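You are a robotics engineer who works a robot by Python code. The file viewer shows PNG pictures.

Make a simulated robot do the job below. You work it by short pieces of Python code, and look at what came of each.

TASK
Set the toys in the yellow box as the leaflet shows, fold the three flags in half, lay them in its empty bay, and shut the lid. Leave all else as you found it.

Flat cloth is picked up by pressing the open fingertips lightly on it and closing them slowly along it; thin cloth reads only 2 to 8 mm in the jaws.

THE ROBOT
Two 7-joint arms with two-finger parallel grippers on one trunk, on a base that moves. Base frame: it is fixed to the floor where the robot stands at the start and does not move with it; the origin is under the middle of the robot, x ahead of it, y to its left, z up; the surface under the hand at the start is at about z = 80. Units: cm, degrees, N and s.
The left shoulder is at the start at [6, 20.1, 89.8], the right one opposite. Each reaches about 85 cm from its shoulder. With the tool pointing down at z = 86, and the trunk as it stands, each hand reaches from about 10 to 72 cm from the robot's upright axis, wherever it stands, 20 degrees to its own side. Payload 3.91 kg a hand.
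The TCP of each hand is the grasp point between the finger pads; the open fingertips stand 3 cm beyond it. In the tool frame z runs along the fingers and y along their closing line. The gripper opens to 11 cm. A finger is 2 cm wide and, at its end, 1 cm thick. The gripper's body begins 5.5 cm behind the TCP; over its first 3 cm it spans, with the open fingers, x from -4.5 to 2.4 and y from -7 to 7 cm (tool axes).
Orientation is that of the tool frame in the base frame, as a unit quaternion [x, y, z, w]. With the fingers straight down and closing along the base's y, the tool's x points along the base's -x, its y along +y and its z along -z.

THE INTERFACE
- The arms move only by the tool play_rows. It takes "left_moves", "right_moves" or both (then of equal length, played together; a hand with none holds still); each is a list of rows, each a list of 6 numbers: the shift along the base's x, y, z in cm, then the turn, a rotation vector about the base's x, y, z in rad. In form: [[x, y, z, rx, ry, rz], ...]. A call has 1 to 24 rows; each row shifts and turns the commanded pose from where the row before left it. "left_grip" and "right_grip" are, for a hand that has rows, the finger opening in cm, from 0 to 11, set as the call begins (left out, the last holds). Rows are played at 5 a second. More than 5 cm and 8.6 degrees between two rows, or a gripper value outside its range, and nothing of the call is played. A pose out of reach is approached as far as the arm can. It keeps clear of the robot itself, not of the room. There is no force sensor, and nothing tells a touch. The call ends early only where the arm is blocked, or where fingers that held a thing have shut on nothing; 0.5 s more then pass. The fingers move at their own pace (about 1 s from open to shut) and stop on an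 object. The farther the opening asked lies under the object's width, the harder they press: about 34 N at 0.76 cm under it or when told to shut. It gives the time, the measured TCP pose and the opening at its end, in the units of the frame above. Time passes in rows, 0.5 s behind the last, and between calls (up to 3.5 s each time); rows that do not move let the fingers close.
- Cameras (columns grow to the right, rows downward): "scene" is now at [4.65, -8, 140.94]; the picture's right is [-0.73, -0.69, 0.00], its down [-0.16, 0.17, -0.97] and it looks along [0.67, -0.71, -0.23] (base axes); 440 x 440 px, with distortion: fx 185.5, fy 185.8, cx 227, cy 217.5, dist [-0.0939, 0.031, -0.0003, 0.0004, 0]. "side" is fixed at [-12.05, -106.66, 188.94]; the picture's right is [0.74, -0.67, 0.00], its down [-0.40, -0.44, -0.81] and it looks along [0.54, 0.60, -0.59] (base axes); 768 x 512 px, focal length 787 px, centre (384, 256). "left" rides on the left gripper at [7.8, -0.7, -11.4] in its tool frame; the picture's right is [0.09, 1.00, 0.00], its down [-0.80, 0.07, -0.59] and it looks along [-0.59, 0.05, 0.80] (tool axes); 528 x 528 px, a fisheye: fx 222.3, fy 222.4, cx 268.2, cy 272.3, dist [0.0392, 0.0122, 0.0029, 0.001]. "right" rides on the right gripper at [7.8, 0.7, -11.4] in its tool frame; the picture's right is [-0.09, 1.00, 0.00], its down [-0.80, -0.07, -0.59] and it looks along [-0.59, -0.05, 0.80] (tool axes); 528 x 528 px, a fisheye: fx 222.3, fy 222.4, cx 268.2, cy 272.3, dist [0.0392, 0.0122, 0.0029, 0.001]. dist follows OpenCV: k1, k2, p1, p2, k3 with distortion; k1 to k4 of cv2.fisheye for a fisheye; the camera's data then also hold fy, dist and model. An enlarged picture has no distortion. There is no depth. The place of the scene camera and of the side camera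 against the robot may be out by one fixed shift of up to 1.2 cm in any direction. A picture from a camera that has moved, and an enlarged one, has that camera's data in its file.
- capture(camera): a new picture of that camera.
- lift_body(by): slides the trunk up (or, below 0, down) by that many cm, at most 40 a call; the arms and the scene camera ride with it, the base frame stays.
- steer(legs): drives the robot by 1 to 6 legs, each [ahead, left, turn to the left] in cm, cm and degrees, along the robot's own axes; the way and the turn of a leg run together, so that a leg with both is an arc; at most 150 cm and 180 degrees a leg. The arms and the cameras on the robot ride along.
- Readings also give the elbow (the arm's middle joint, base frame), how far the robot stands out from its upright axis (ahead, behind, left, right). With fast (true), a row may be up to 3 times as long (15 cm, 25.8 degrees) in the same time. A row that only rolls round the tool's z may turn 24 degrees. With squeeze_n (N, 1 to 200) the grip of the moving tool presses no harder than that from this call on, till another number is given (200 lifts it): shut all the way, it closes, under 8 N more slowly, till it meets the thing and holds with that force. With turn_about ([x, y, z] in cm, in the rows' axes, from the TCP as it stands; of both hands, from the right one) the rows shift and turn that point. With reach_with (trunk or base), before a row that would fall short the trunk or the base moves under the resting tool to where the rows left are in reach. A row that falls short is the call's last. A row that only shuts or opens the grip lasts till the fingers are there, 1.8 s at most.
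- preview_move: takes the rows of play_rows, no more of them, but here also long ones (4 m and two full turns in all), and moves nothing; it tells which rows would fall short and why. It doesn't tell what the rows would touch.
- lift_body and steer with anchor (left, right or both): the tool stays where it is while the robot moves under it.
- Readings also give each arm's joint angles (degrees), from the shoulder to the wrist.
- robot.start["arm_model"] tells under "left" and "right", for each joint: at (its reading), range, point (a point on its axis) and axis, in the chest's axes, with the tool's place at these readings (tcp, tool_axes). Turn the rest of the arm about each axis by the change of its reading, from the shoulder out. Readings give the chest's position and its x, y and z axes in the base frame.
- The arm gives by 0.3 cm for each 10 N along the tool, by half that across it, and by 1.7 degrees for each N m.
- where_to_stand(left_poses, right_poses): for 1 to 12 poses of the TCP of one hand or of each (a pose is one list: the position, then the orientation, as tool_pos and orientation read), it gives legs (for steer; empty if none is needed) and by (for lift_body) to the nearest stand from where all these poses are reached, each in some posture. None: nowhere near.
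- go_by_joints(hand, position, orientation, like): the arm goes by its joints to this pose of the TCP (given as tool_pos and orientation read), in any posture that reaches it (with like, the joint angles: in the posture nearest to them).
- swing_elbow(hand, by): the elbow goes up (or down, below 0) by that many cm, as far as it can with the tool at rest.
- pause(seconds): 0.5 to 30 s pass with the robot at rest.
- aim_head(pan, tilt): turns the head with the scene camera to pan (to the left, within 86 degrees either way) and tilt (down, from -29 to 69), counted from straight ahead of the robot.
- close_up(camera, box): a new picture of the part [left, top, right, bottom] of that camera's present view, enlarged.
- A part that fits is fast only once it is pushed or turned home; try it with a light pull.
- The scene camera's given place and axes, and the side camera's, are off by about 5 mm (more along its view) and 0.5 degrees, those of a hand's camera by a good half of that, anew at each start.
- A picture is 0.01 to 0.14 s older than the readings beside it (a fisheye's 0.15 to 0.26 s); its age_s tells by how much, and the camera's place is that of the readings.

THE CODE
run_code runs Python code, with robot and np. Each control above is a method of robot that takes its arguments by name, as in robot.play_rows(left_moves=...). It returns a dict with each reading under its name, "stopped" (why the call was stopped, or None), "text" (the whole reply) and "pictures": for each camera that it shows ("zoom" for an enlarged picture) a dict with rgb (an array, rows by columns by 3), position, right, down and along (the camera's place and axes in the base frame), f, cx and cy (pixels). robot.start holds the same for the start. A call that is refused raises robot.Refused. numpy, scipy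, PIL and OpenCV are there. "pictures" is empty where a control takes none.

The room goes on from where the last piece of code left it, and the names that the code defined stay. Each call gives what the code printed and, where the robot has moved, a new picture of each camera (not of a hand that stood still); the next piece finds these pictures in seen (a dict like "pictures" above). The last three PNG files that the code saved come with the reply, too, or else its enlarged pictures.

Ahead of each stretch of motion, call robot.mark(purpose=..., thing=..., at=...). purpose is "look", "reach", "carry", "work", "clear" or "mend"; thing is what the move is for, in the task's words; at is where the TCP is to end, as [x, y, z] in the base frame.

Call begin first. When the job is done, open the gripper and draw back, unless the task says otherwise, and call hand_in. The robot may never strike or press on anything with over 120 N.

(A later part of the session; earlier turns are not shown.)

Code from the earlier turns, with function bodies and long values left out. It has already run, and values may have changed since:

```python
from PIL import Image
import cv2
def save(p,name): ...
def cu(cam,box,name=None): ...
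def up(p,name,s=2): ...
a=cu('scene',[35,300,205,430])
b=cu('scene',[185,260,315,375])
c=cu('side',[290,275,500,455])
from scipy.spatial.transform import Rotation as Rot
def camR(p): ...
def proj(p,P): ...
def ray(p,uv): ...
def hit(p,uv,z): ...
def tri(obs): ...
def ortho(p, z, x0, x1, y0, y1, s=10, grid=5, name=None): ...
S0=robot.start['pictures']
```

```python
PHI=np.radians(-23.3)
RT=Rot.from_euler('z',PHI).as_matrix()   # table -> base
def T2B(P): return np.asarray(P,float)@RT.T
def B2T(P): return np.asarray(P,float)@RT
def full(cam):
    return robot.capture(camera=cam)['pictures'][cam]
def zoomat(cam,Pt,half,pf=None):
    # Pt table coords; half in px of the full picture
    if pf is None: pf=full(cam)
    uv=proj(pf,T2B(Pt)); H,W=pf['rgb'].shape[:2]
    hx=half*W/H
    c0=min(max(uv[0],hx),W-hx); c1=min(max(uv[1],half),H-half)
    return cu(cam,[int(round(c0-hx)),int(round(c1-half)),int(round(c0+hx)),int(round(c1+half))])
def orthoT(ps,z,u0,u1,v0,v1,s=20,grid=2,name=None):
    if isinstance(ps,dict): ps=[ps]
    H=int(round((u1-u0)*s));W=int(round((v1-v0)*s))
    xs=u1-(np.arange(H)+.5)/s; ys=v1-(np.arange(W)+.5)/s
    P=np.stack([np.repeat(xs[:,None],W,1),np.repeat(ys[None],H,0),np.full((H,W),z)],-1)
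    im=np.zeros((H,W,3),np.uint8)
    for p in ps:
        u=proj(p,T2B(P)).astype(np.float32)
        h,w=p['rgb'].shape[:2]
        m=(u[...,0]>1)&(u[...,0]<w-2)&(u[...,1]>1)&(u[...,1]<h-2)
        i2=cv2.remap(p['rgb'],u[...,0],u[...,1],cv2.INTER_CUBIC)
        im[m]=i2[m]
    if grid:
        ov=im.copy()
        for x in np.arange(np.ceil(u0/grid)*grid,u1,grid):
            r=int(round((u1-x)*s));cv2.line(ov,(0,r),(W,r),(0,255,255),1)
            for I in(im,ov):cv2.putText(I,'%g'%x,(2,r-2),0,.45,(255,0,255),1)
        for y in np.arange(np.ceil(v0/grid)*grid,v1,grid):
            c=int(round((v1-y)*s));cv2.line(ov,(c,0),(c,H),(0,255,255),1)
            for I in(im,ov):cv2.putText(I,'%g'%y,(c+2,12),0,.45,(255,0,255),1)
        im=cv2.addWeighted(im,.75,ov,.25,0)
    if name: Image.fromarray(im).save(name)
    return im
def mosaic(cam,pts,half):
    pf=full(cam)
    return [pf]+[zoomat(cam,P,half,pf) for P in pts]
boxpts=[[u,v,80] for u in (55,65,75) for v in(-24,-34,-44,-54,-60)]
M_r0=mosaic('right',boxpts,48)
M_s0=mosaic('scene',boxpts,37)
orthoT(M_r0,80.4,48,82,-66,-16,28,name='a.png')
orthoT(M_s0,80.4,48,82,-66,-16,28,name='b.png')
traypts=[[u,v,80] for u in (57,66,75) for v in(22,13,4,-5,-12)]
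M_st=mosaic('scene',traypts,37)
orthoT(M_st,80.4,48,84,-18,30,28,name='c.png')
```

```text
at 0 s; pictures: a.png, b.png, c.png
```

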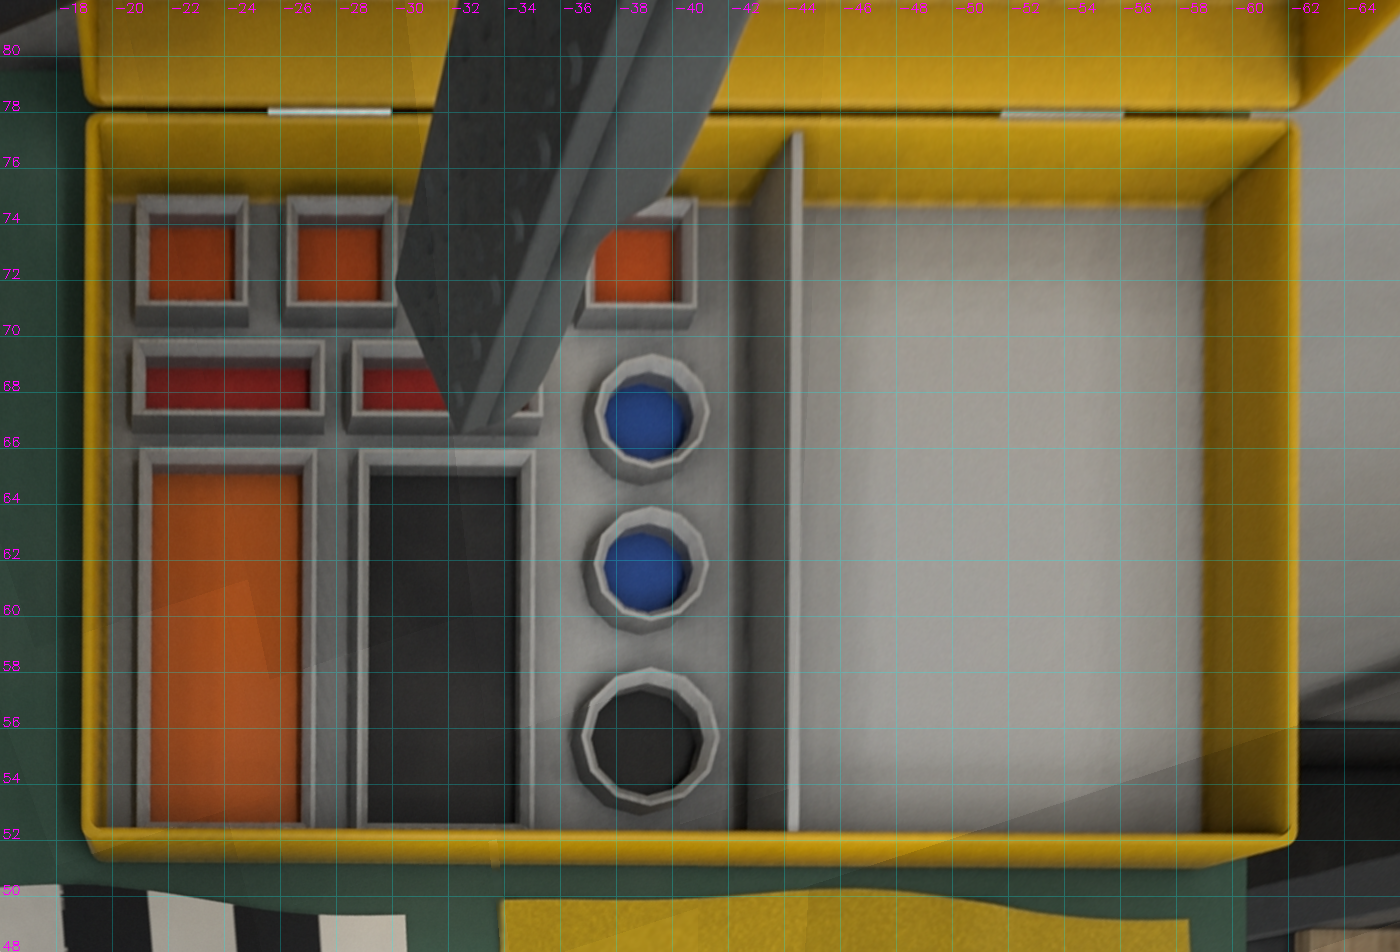

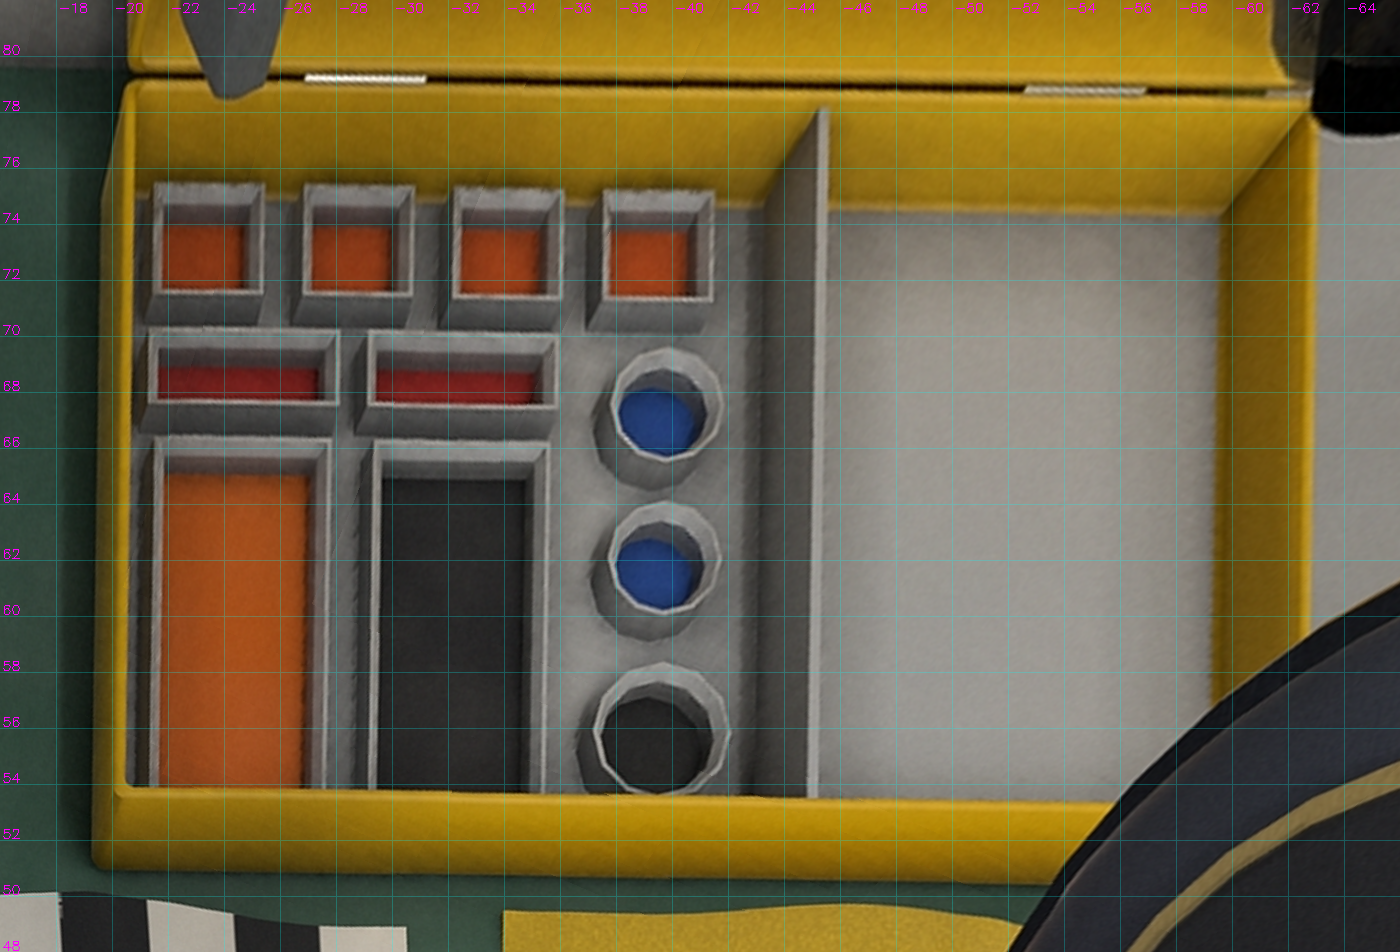

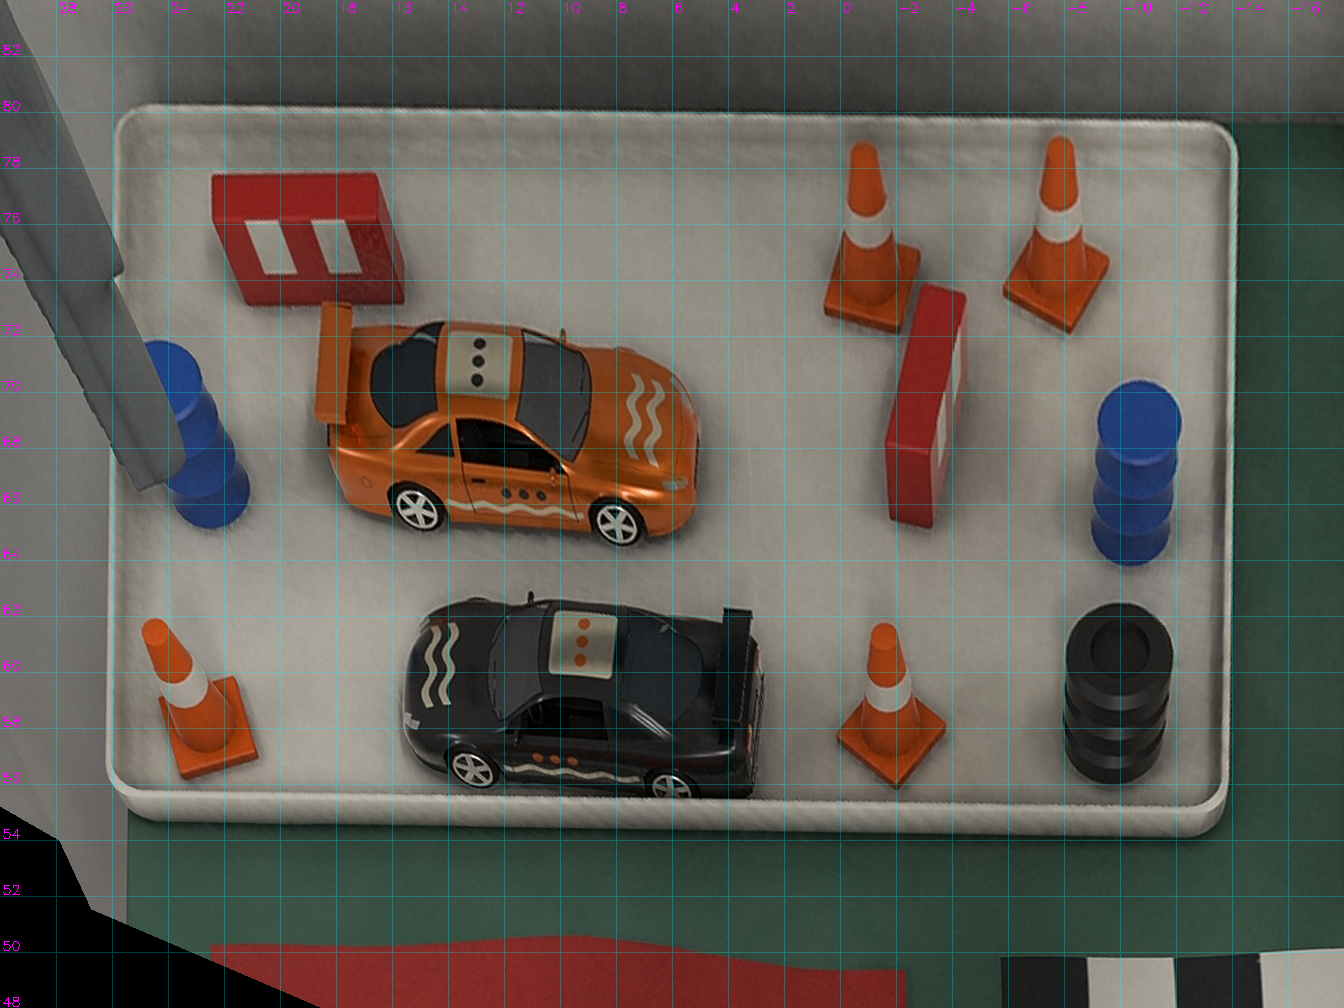

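```python
flagpts=[[u,v,80] for u in (36,46) for v in(18,8,-2,-12,-22,-32,-42,-54)]
M_rf=mosaic('right',flagpts+[[u,v,80] for u in (58,70) for v in(-6,8)],48)
M_l0=mosaic('left',flagpts[:6]+flagpts[8:14]+traypts+boxpts[:3]+boxpts[5:8]+boxpts[10:13],48)
M_d0=mosaic('side',flagpts[:5]+flagpts[8:13]+traypts+boxpts[:2]+boxpts[5:7]+boxpts[10:12],45)
orthoT(M_rf,80.1,26,60,-66,30,15,name='a.png')
orthoT(M_l0,80.4,26,84,-46,30,19,name='b.png')
orthoT(M_d0,80.4,26,84,-46,30,19,name='c.png')
for k in S0: print(k,B2T(S0[k]['position']))
```

```text
scene [  7.43513969  -5.50828446 140.94      ]
right [ 41.56665299 -23.12437371 123.        ]
left [ 28.04427224  10.49901873 126.        ]
side [  31.12160441 -102.72781434  188.94      ]
at 0 s; pictures: a.png, b.png, c.png
```

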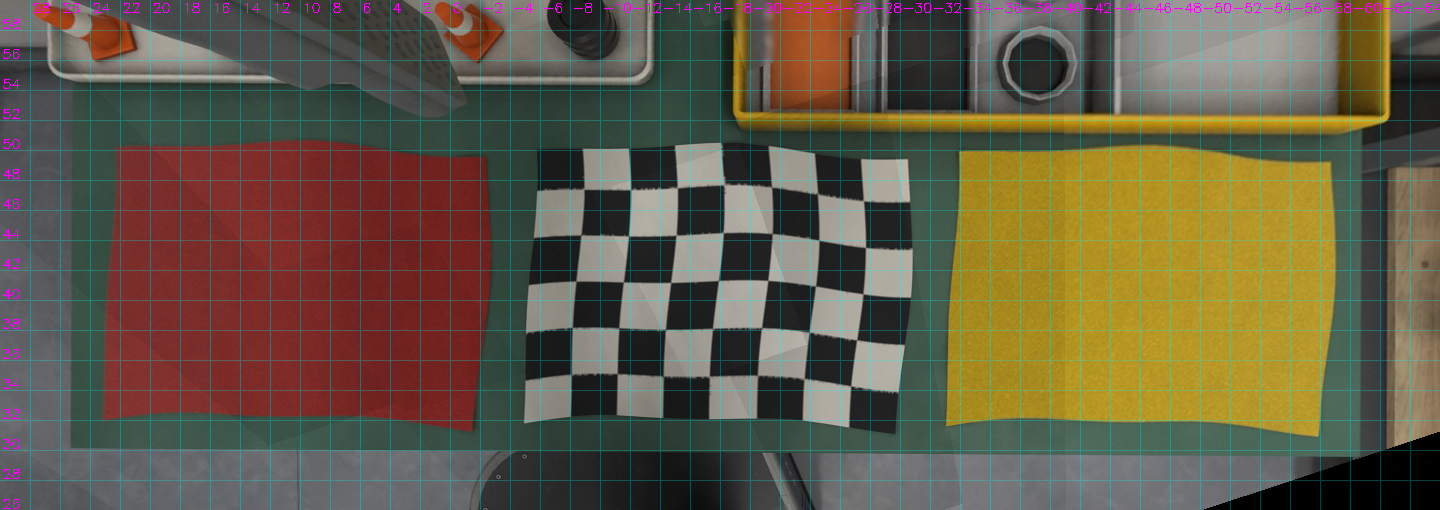

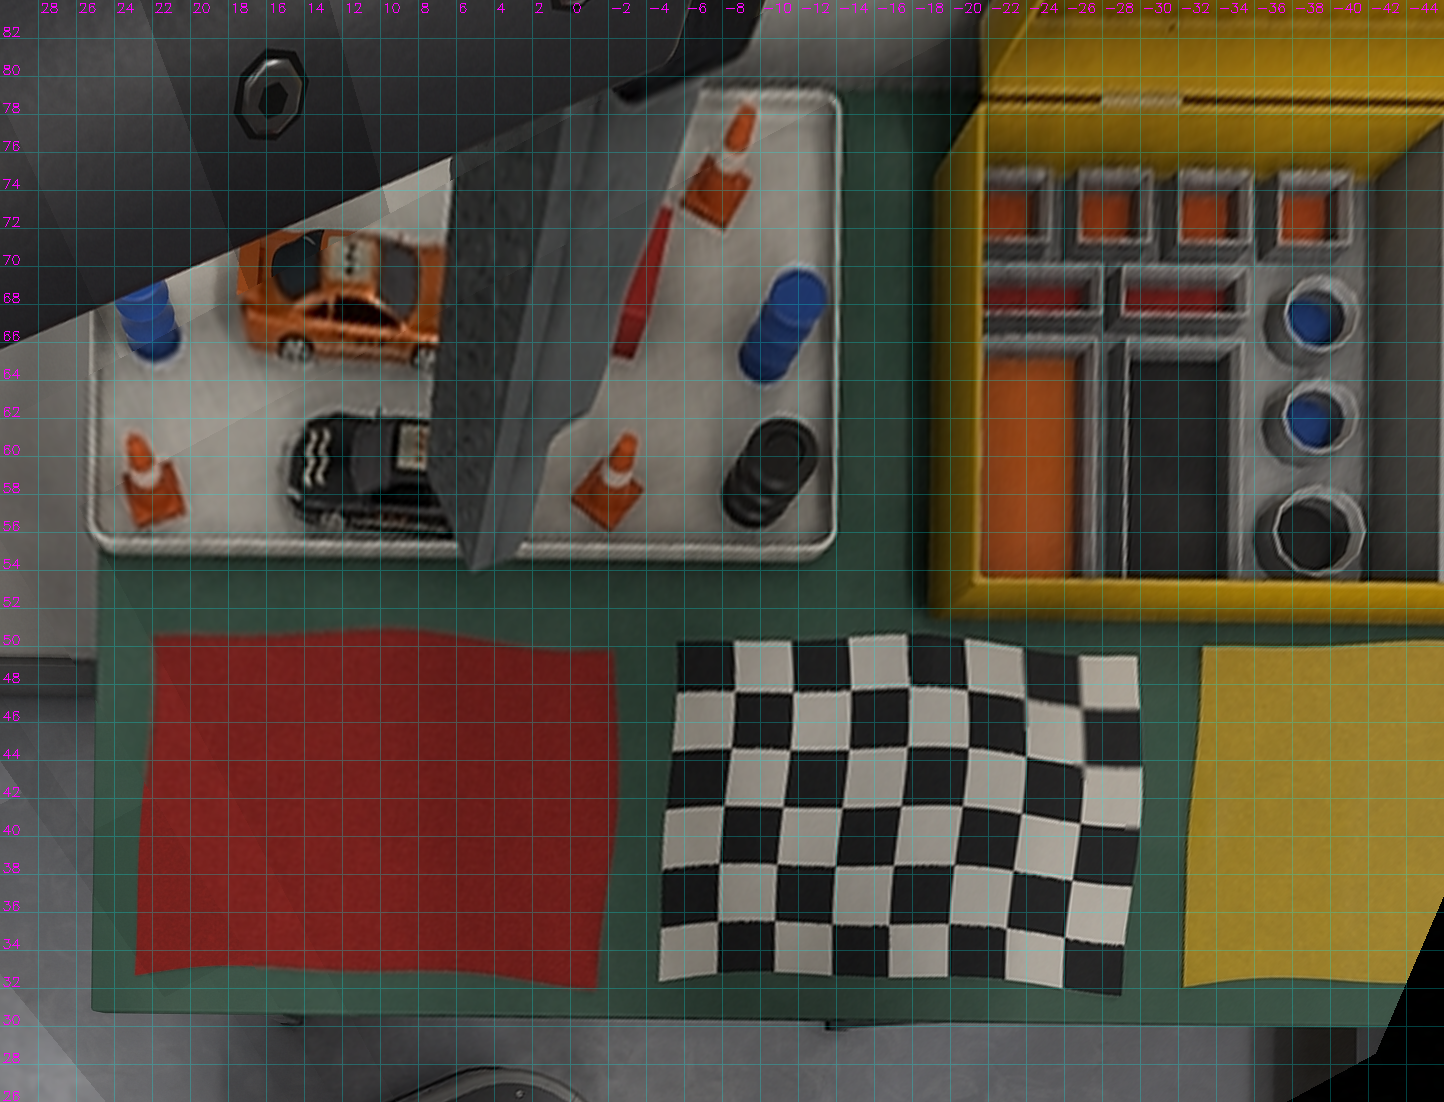

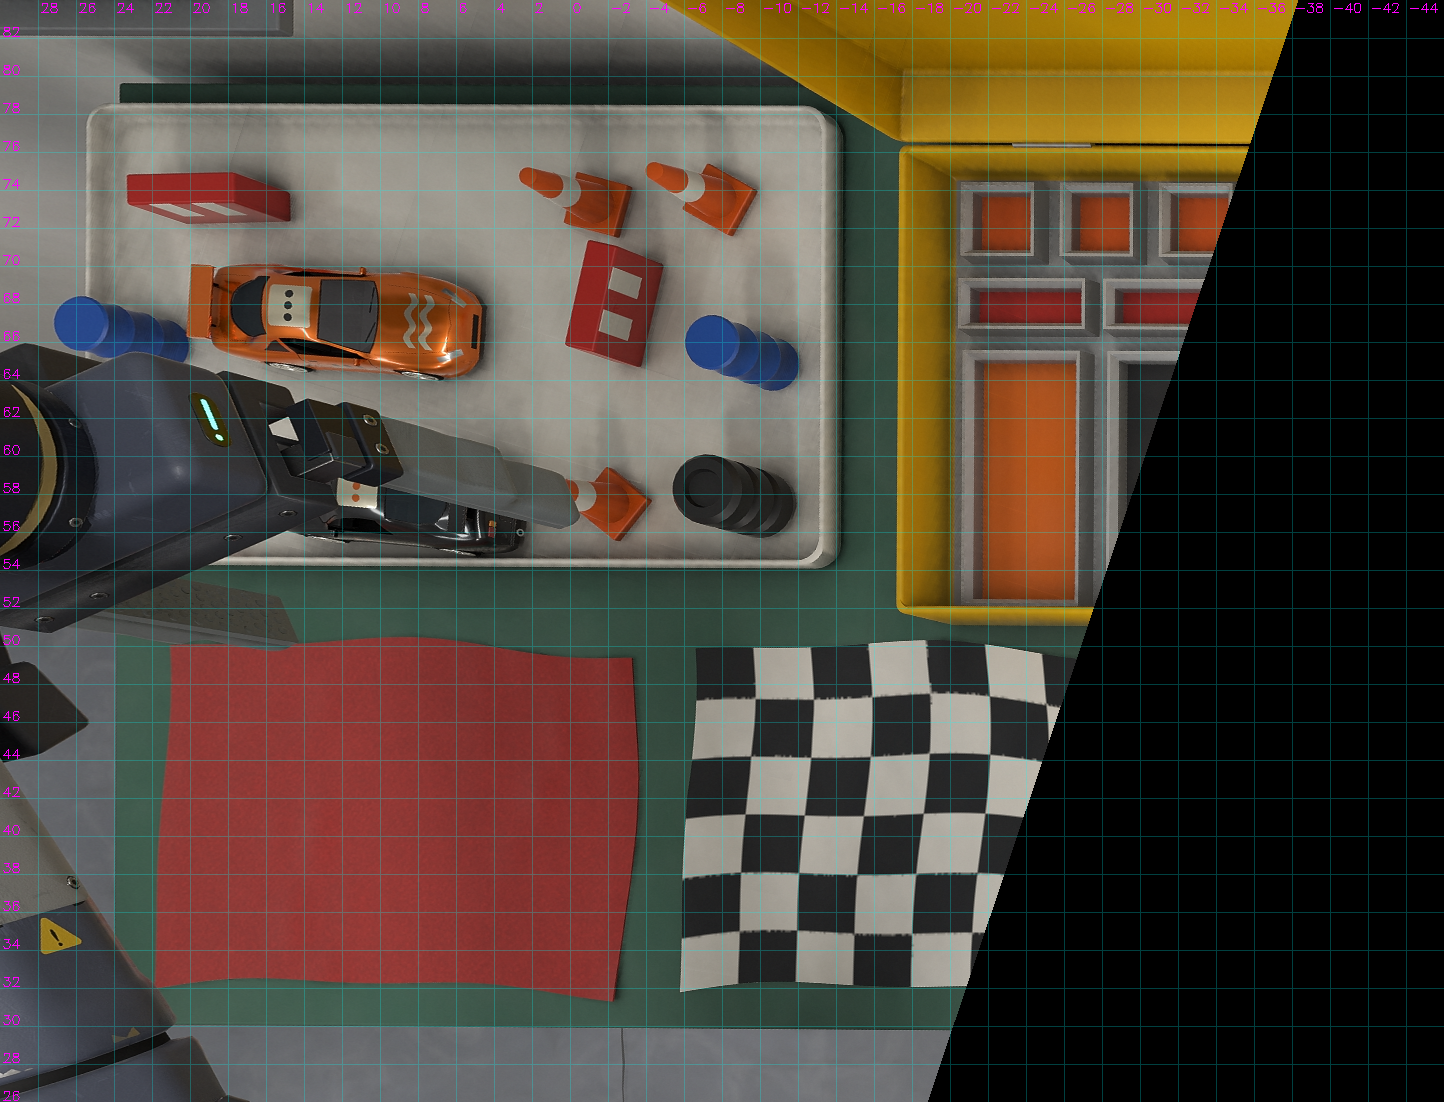

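```python
a=cu('left',[130,0,400,270]);up(a,'a.png')
b=cu('right',[230,0,480,250]);up(b,'b.png')
c=cu('side',[0,170,510,510]);up(c,'c.png')
```

```text
at 0 s; pictures: a.png, b.png, c.png
```

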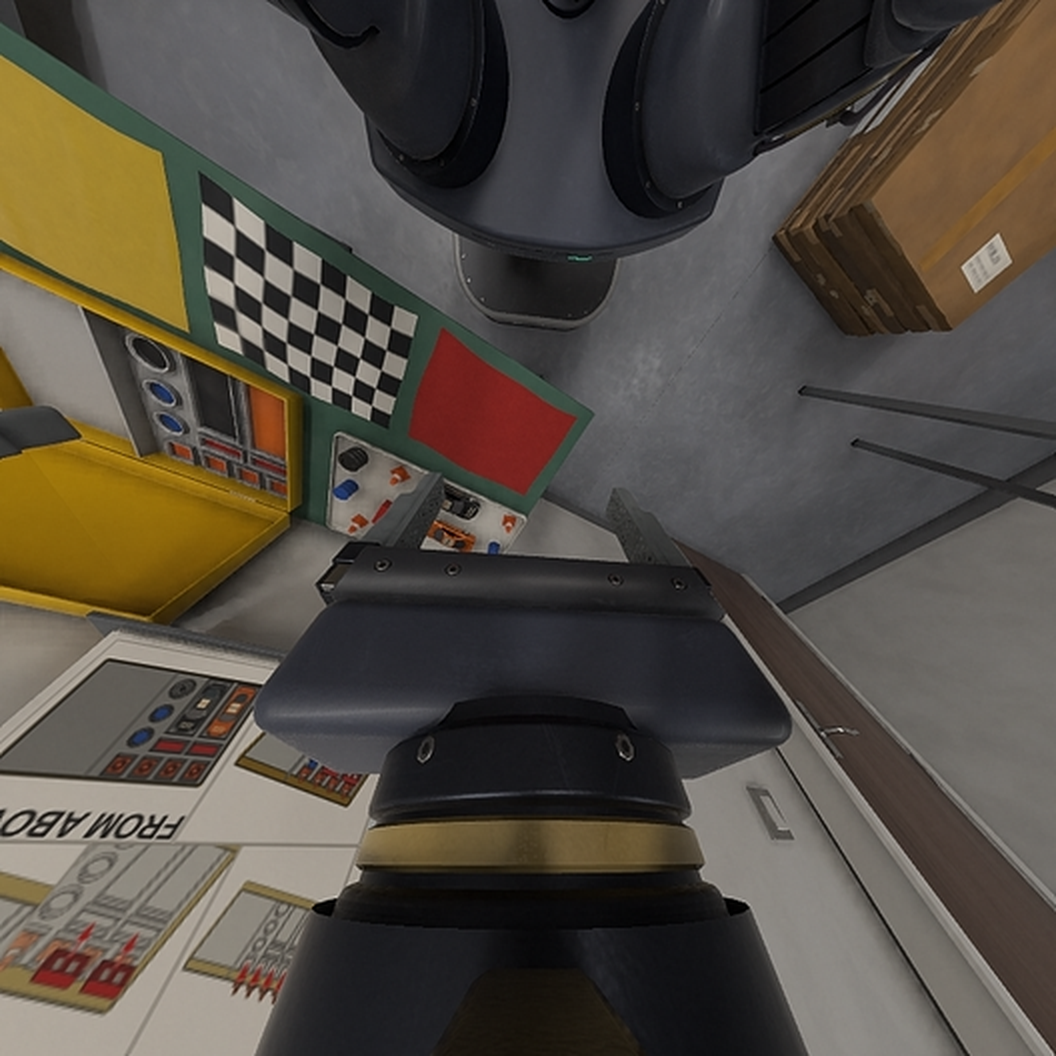

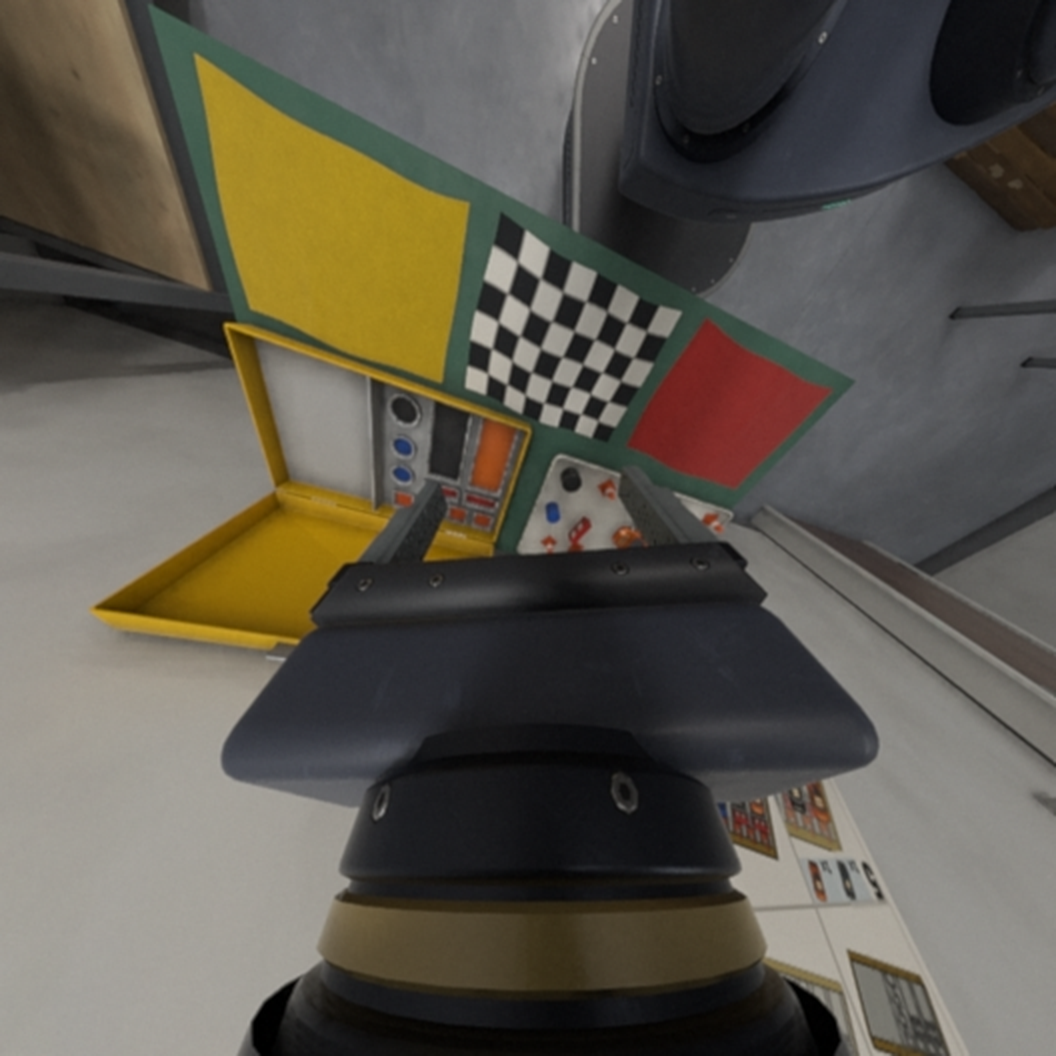

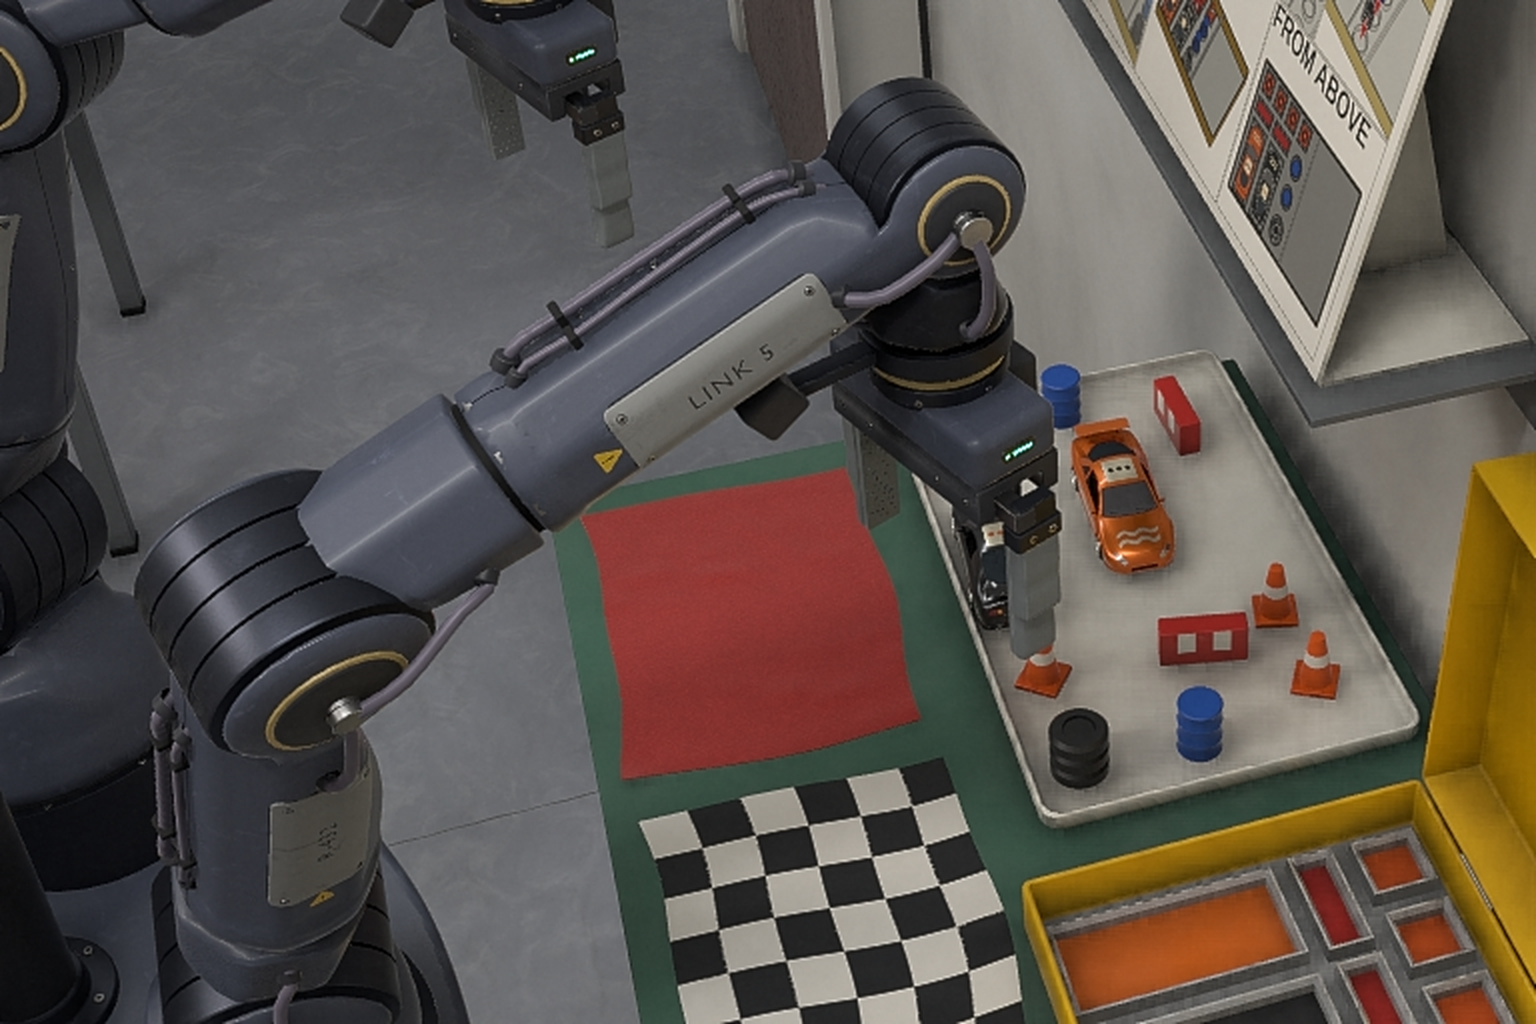

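```python
za=cu('side',[400,270,720,512]);up(za,'a.png')
zb=cu('scene',[150,225,290,365]);up(zb,'b.png')
zc=cu('right',[10,230,160,380]);up(zc,'c.png')
```

```text
at 0 s; pictures: a.png, b.png, c.png
```

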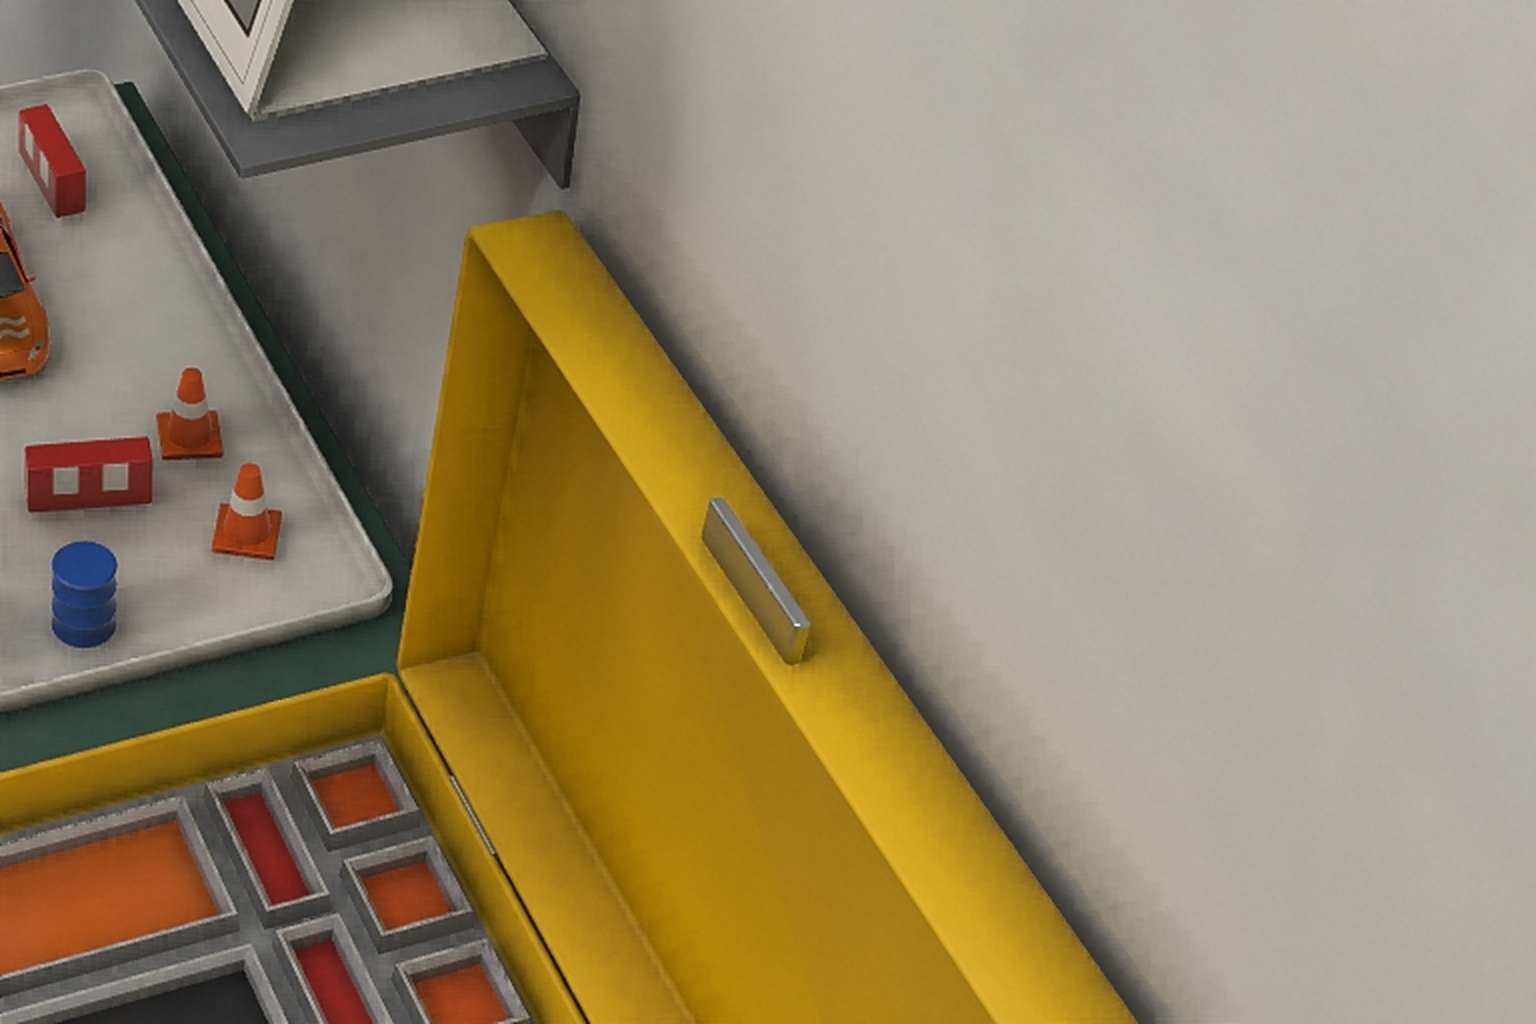

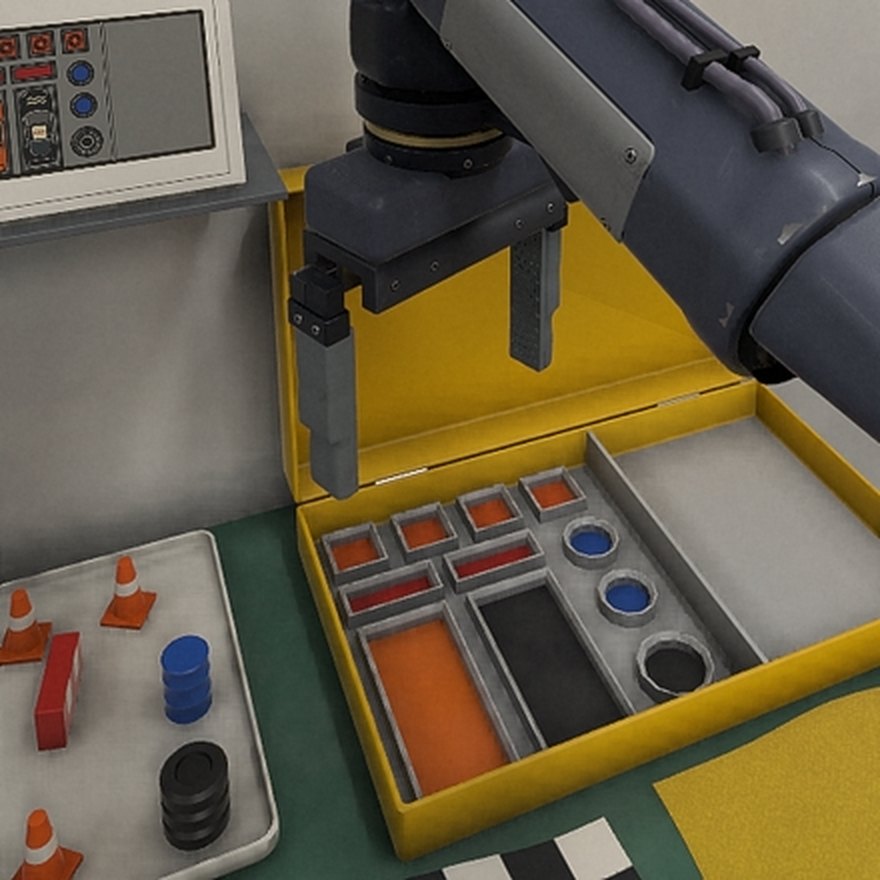

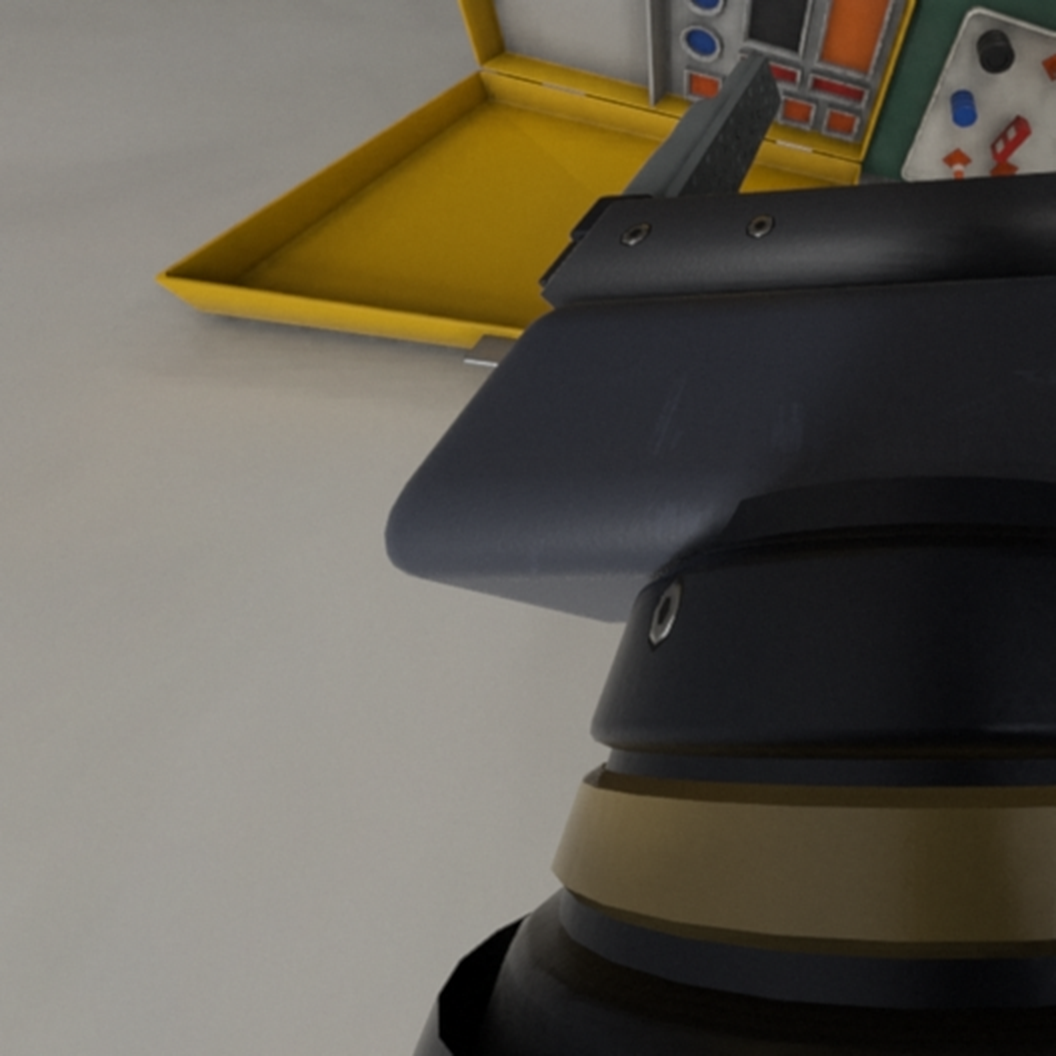

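```python
np.set_printoptions(precision=2,suppress=True,linewidth=150)
def h2(uv): return (uv[0]/2-.25,uv[1]/2-.25)
def triT(obs):
    X,e=tri(obs); return B2T(X),e
def hitv(p,uv,v):
    d=B2T(ray(p,uv));o=B2T(p['position']);return o+d*(v-o[1])/d[1]
def hitu(p,uv,u):
    d=B2T(ray(p,uv));o=B2T(p['position']);return o+d*(u-o[0])/d[0]
def hitT(p,uv,z): return B2T(hit(p,uv,z))
print('shelf corner',triT([(za,h2((243,172))),(zb,h2((287,194)))]))
print('hinge left',triT([(za,h2((398,671))),(zb,h2((298,506))),(zc,h2((861,164)))]))
for n,uv in dict(lidtop=(470,232),lidtopback=(564,211),lidinner=(480,653)).items(): print(n,hitv(za,h2(uv),-19.9))
print('lid top right',hitv(zc,h2((157,278)),-60.2),hitv(zc,h2((203,313)),-60.2),hitv(zc,h2((481,68)),-60.2))
print('tab',triT([(za,h2((800,627))),(zc,h2((465,359)))]),hitv(za,h2((790,663)),-43),hitv(za,h2((713,501)),-37))
print('wall',hitv(za,h2((578,96)),-17))
# robot front
pl=S0['left'];pr=S0['right']
print('light',tri([(pl,(300,79)),(pr,(421,93))]))
ortho(pl,25,-10,50,-40,40,10,name='a.png');ortho(pr,25,-10,50,-40,40,10,name='b.png')
print({k:v for k,v in zc.items() if k!='rgb'})
```

```text
shelf corner (array([ 67.79, -18.59, 111.64]), [0.2, 0.2])
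hinge left (array([ 75.34, -19.71,  83.6 ]), [0.18, 0.16, 0.3])
lidtop [ 76.43 -19.9  107.2 ]
lidtopback [ 80.28 -19.9  107.17]
lidinner [ 78.96 -19.9   83.32]
lid top right [ 77.45 -60.2  107.07] [ 81.65 -60.2  106.96] [ 75.91 -60.2   82.57]
tab (array([ 77.38, -42.32, 109.17]), [0.1, 0.1]) [ 76.74 -43.   108.32] [ 77.05 -37.   109.6 ]
wall [ 81.97 -17.   110.02]
light (array([16.73,  5.52, 61.09]), [1.1, 1.1])
{'position': array([ 29.03, -37.68, 123.  ]), 'right': array([0.09, 1.  , 0.  ]), 'down': array([ 0.8 , -0.07,  0.59]), 'along': array([ 0.59, -0.05, -0.8 ]), 'f': 214.6, 'cx': 460.1, 'cy': 67.6, 'age_s': 0.233}
at 0 s; pictures: a.png, b.png
```

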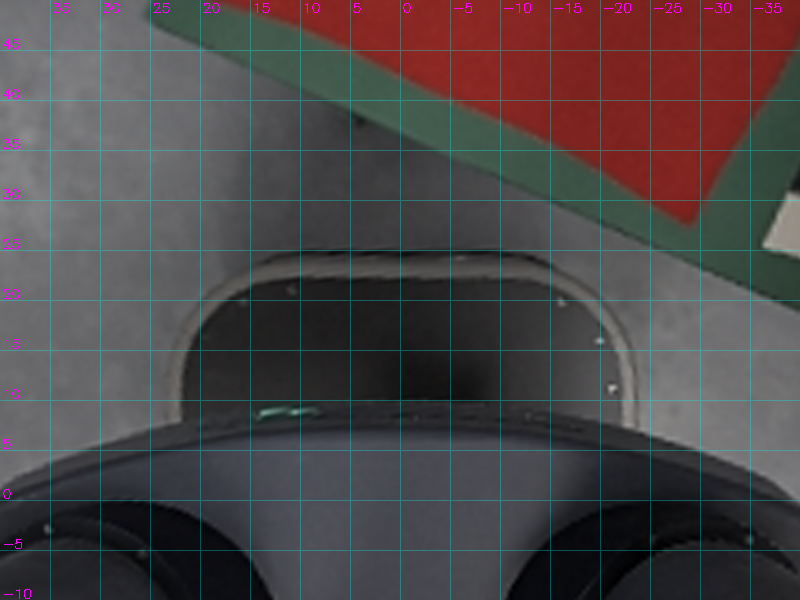

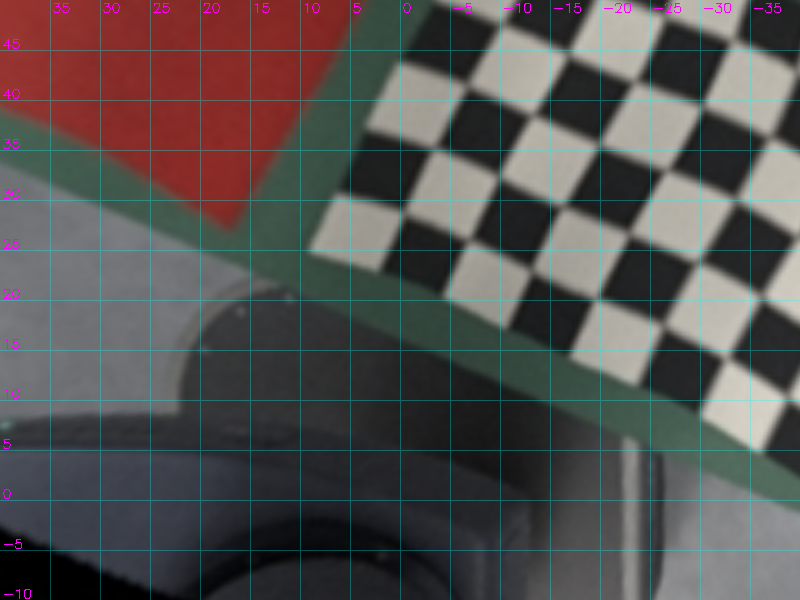

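```python
from scipy.optimize import least_squares
AM=robot.start['arm_model']
def fk(h,q):
    m=AM[h]; R=np.eye(3); t=np.zeros(3); pts=[];axs=[]
    for i in range(7):
        p=np.array(m['point'][i]);a=np.array(m['axis'][i]);a=a/np.linalg.norm(a)
        pts.append(R@p+t);axs.append(R@a)
        Ri=Rot.from_rotvec(a*np.radians(q[i]-m['at'][i])).as_matrix()
        t=R@(p-Ri@p)+t; R=R@Ri
    return R@np.array(m['tcp'])+t, R@np.array(m['tool_axes']).T, np.array(pts),np.array(axs)
RD=np.diag([-1.,1,-1])
def Rtool(yaw,tilt,roll=0):
    # table frame; yaw: heading of the lean (0 = towards wall), tilt: fingers lean ahead
    return Rot.from_euler('z',yaw,degrees=True).as_matrix()@Rot.from_euler('x',roll,degrees=True).as_matrix()@Rot.from_euler('y',-tilt,degrees=True).as_matrix()@RD
print(Rtool(0,30))
def ik(h,P,R,stand,q0=None):
    su,sv,sh,sz=stand
    Rs=Rot.from_euler('z',sh,degrees=True).as_matrix()
    Pc=Rs.T@(np.array(P)-[su,sv,sz]);Rc=Rs.T@R
    rg=np.array(AM[h]['range'])
    if q0 is None: q0=np.array([-20,30,-10,50,0,70,0.]) if h=='left' else np.array([20,30,10,50,0,70,0.])
    def f(q):
        p,r,_,_=fk(h,q)
        return np.r_[p-Pc,20*Rot.from_matrix(r@Rc.T).as_rotvec(),0.002*(q-q0)]
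    s=least_squares(f,np.clip(q0,rg[:,0]+1,rg[:,1]-1),bounds=(rg[:,0],rg[:,1]))
    return s.x,np.linalg.norm(s.fun[:6])
tests=[('right',(73.5,-7.8,85),-33,30),('right',(73.4,-1.3,85),-15,30),('right',(57.5,-2,85),41,30),('right',(72,-39,85),0,30),('right',(72,-28,85),0,30),
('left',(57.8,22.5,85),15,30),('left',(72,-22.5,85),0,30),('left',(73,18.5,85),0,30),('left',(67,-24,85),0,30),('left',(66,22.4,85),0,25),('left',(61.5,-38.6,85),-20,25),
('left',(67,11.5,85),-95,20),('left',(58.7,-24,85),0,20),('right',(58,9.5,85),87,15),('right',(58.7,-31.7,85),0,15),('right',(68,-2.7,85),80,30),('right',(68,-2.7,85),-10,25),('right',(68,-32,85),90,25),
('right',(63,-57,85),0,0),('right',(41,10,83),0,0),('left',(41,21,83),0,0),('right',(41,-56,83),0,0),('right',(76,-40,112),0,60)]
for stand in [(6,-17,0,89.8),(6,-17,0,99.8)]:
    print(stand)
    for h,P,y,t in tests:
        q,e=ik(h,P,Rtool(y,t),stand);print(h,P,y,t,q.round(0),round(e,2))
```

```text
[[-0.87  0.    0.5 ]
 [ 0.    1.    0.  ]
 [-0.5   0.   -0.87]]
(6, -17, 0, 89.8)
right (73.5, -7.8, 85) -33 30 [-36.  85. -17.  10. -27.  84.  66.] 0.01
right (73.4, -1.3, 85) -15 30 [-38.  90. -15.   2. -25.  80.  51.] 0.44
right (57.5, -2, 85) 41 30 [-36.  48.   5.  82. -30.  35.  17.] 0.0
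right (72, -39, 85) 0 30 [ -6.  40.  -4.  75. -27.  38.  15.] 0.0
right (72, -28, 85) 0 30 [-19.  46.  -8.  73. -30.  40.  29.] 0.0
left (57.8, 22.5, 85) 15 30 [ -6.  19. -29. 100. -11.  26.  -0.] 0.0
left (72, -22.5, 85) 0 30 [-41.  63. -26.  55. -11.  48.  33.] 0.0
left (73, 18.5, 85) 0 30 [  3.  41. -14.  66.  -3.  41. -15.] 0.0
left (67, -24, 85) 0 30 [-49.  58. -29.  68. -12.  43.  38.] 0.0
left (66, 22.4, 85) 0 25 [  6.  32. -16.  76.  -2.  43. -21.] 0.0
left (61.5, -38.6, 85) -20 25 [-52.  67. -17.  52. -10.  54.  27.] 0.0
left (67, 11.5, 85) -95 20 [  12.   49.    6.   47.   -5.   86. -102.] 0.0
left (58.7, -24, 85) 0 20 [-52.  50. -25.  79. -12.  49.  40.] 0.0
right (58, 9.5, 85) 87 15 [-41.  78.  12.  25. -16.  80. -40.] 0.0
right (58.7, -31.7, 85) 0 15 [-11.  30.   4.  94. -32.  51.  31.] 0.0
right (68, -2.7, 85) 80 30 [-20.  68.  21.  41. -15.  64. -49.] 0.0
right (68, -2.7, 85) -10 25 [-42.  71. -11.  40. -26.  67.  54.] 0.0
right (68, -32, 85) 90 25 [ 10.  52.  27.  54. -16.  77. -79.] 0.0
right (63, -57, 85) 0 0 [ 15.  40.   1.  57. -21.  78. -11.] 0.0
right (41, 10, 83) 0 0 [-58.  66.   3.  58. -13.  75.  65.] 0.0
left (41, 21, 83) 0 0 [ -3.   8. -27. 111. -18.  55. -15.] 0.0
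right (41, -56, 83) 0 0 [ 27.   7.   3. 110. -22.  57. -13.] 0.0
right (76, -40, 112) 0 60 [-10.  28.   0.  59. -32.  37.  14.] 0.0
(6, -17, 0, 99.8)
right (73.5, -7.8, 85) -33 30 [-36.  87. -19.  25. -27.  69.  74.] 0.0
right (73.4, -1.3, 85) -15 30 [-38.  92. -16.  16. -26.  67.  58.] 0.0
right (57.5, -2, 85) 41 30 [-41.  58.  -7.  86. -22.  19.  13.] 0.0
right (72, -39, 85) 0 30 [ -7.  49. -13.  80. -20.  23.  13.] 0.0
right (72, -28, 85) 0 30 [-23.  55. -20.  77. -20.  24.  26.] 0.0
left (57.8, 22.5, 85) 15 30 [  3.  30. -24. 105.  -5.   9.  -6.] 0.0
left (72, -22.5, 85) 0 30 [-41.  71. -30.  60.  -7.  35.  34.] 0.0
left (73, 18.5, 85) 0 30 [  8.  48. -12.  70.  -3.  28. -16.] 0.0
left (67, -24, 85) 0 30 [-49.  68. -34.  72.  -4.  30.  37.] 0.0
left (66, 22.4, 85) 0 25 [ 13.  40. -12.  81.  -3.  29. -22.] 0.0
left (61.5, -38.6, 85) -20 25 [-51.  74. -20.  58.  -8.  41.  29.] 0.0
left (67, 11.5, 85) -95 20 [  17.   55.    8.   54.   -8.   73. -104.] 0.0
left (58.7, -24, 85) 0 20 [-53.  61. -29.  84.  -4.  35.  38.] 0.0
right (58, 9.5, 85) 87 15 [-37.  82.  14.  36. -20.  66. -39.] 0.0
right (58.7, -31.7, 85) 0 15 [-17.  40. -10.  99. -29.  33.  30.] 0.0
right (68, -2.7, 85) 80 30 [-15.  74.  22.  47. -18.  53. -51.] 0.0
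right (68, -2.7, 85) -10 25 [-42.  77. -15.  47. -24.  54.  59.] 0.0
right (68, -32, 85) 90 25 [ 15.  59.  27.  60. -20.  65. -82.] 0.0
right (63, -57, 85) 0 0 [ 18.  47.  -1.  64. -21.  64. -10.] 0.0
right (41, 10, 83) 0 0 [-58.  73.  -0.  63. -12.  61.  65.] 0.0
left (41, 21, 83) 0 0 [  5.  21. -27. 116. -14.  35. -19.] 0.0
right (41, -56, 83) 0 0 [ 28.  20.  -2. 115. -27.  38.  -9.] 0.0
right (76, -40, 112) 0 60 [-16.  30. -15.  75. -28.  18.  17.] 0.0
at 0 s; pictures: none, as the robot has not moved
```

```python
ortho(S0['right'],0,-60,100,-160,60,5,grid=20,name='a.png')
print(hitT(S0['scene'],(350,266),85),hitT(S0['scene'],(350,266),75),hitT(S0['scene'],(439,318),85))
```

```text
[  70.83 -117.54   85.  ] [  82.16 -137.56   75.  ] [  27.63 -107.84   85.  ]
at 0 s; pictures: a.png
```

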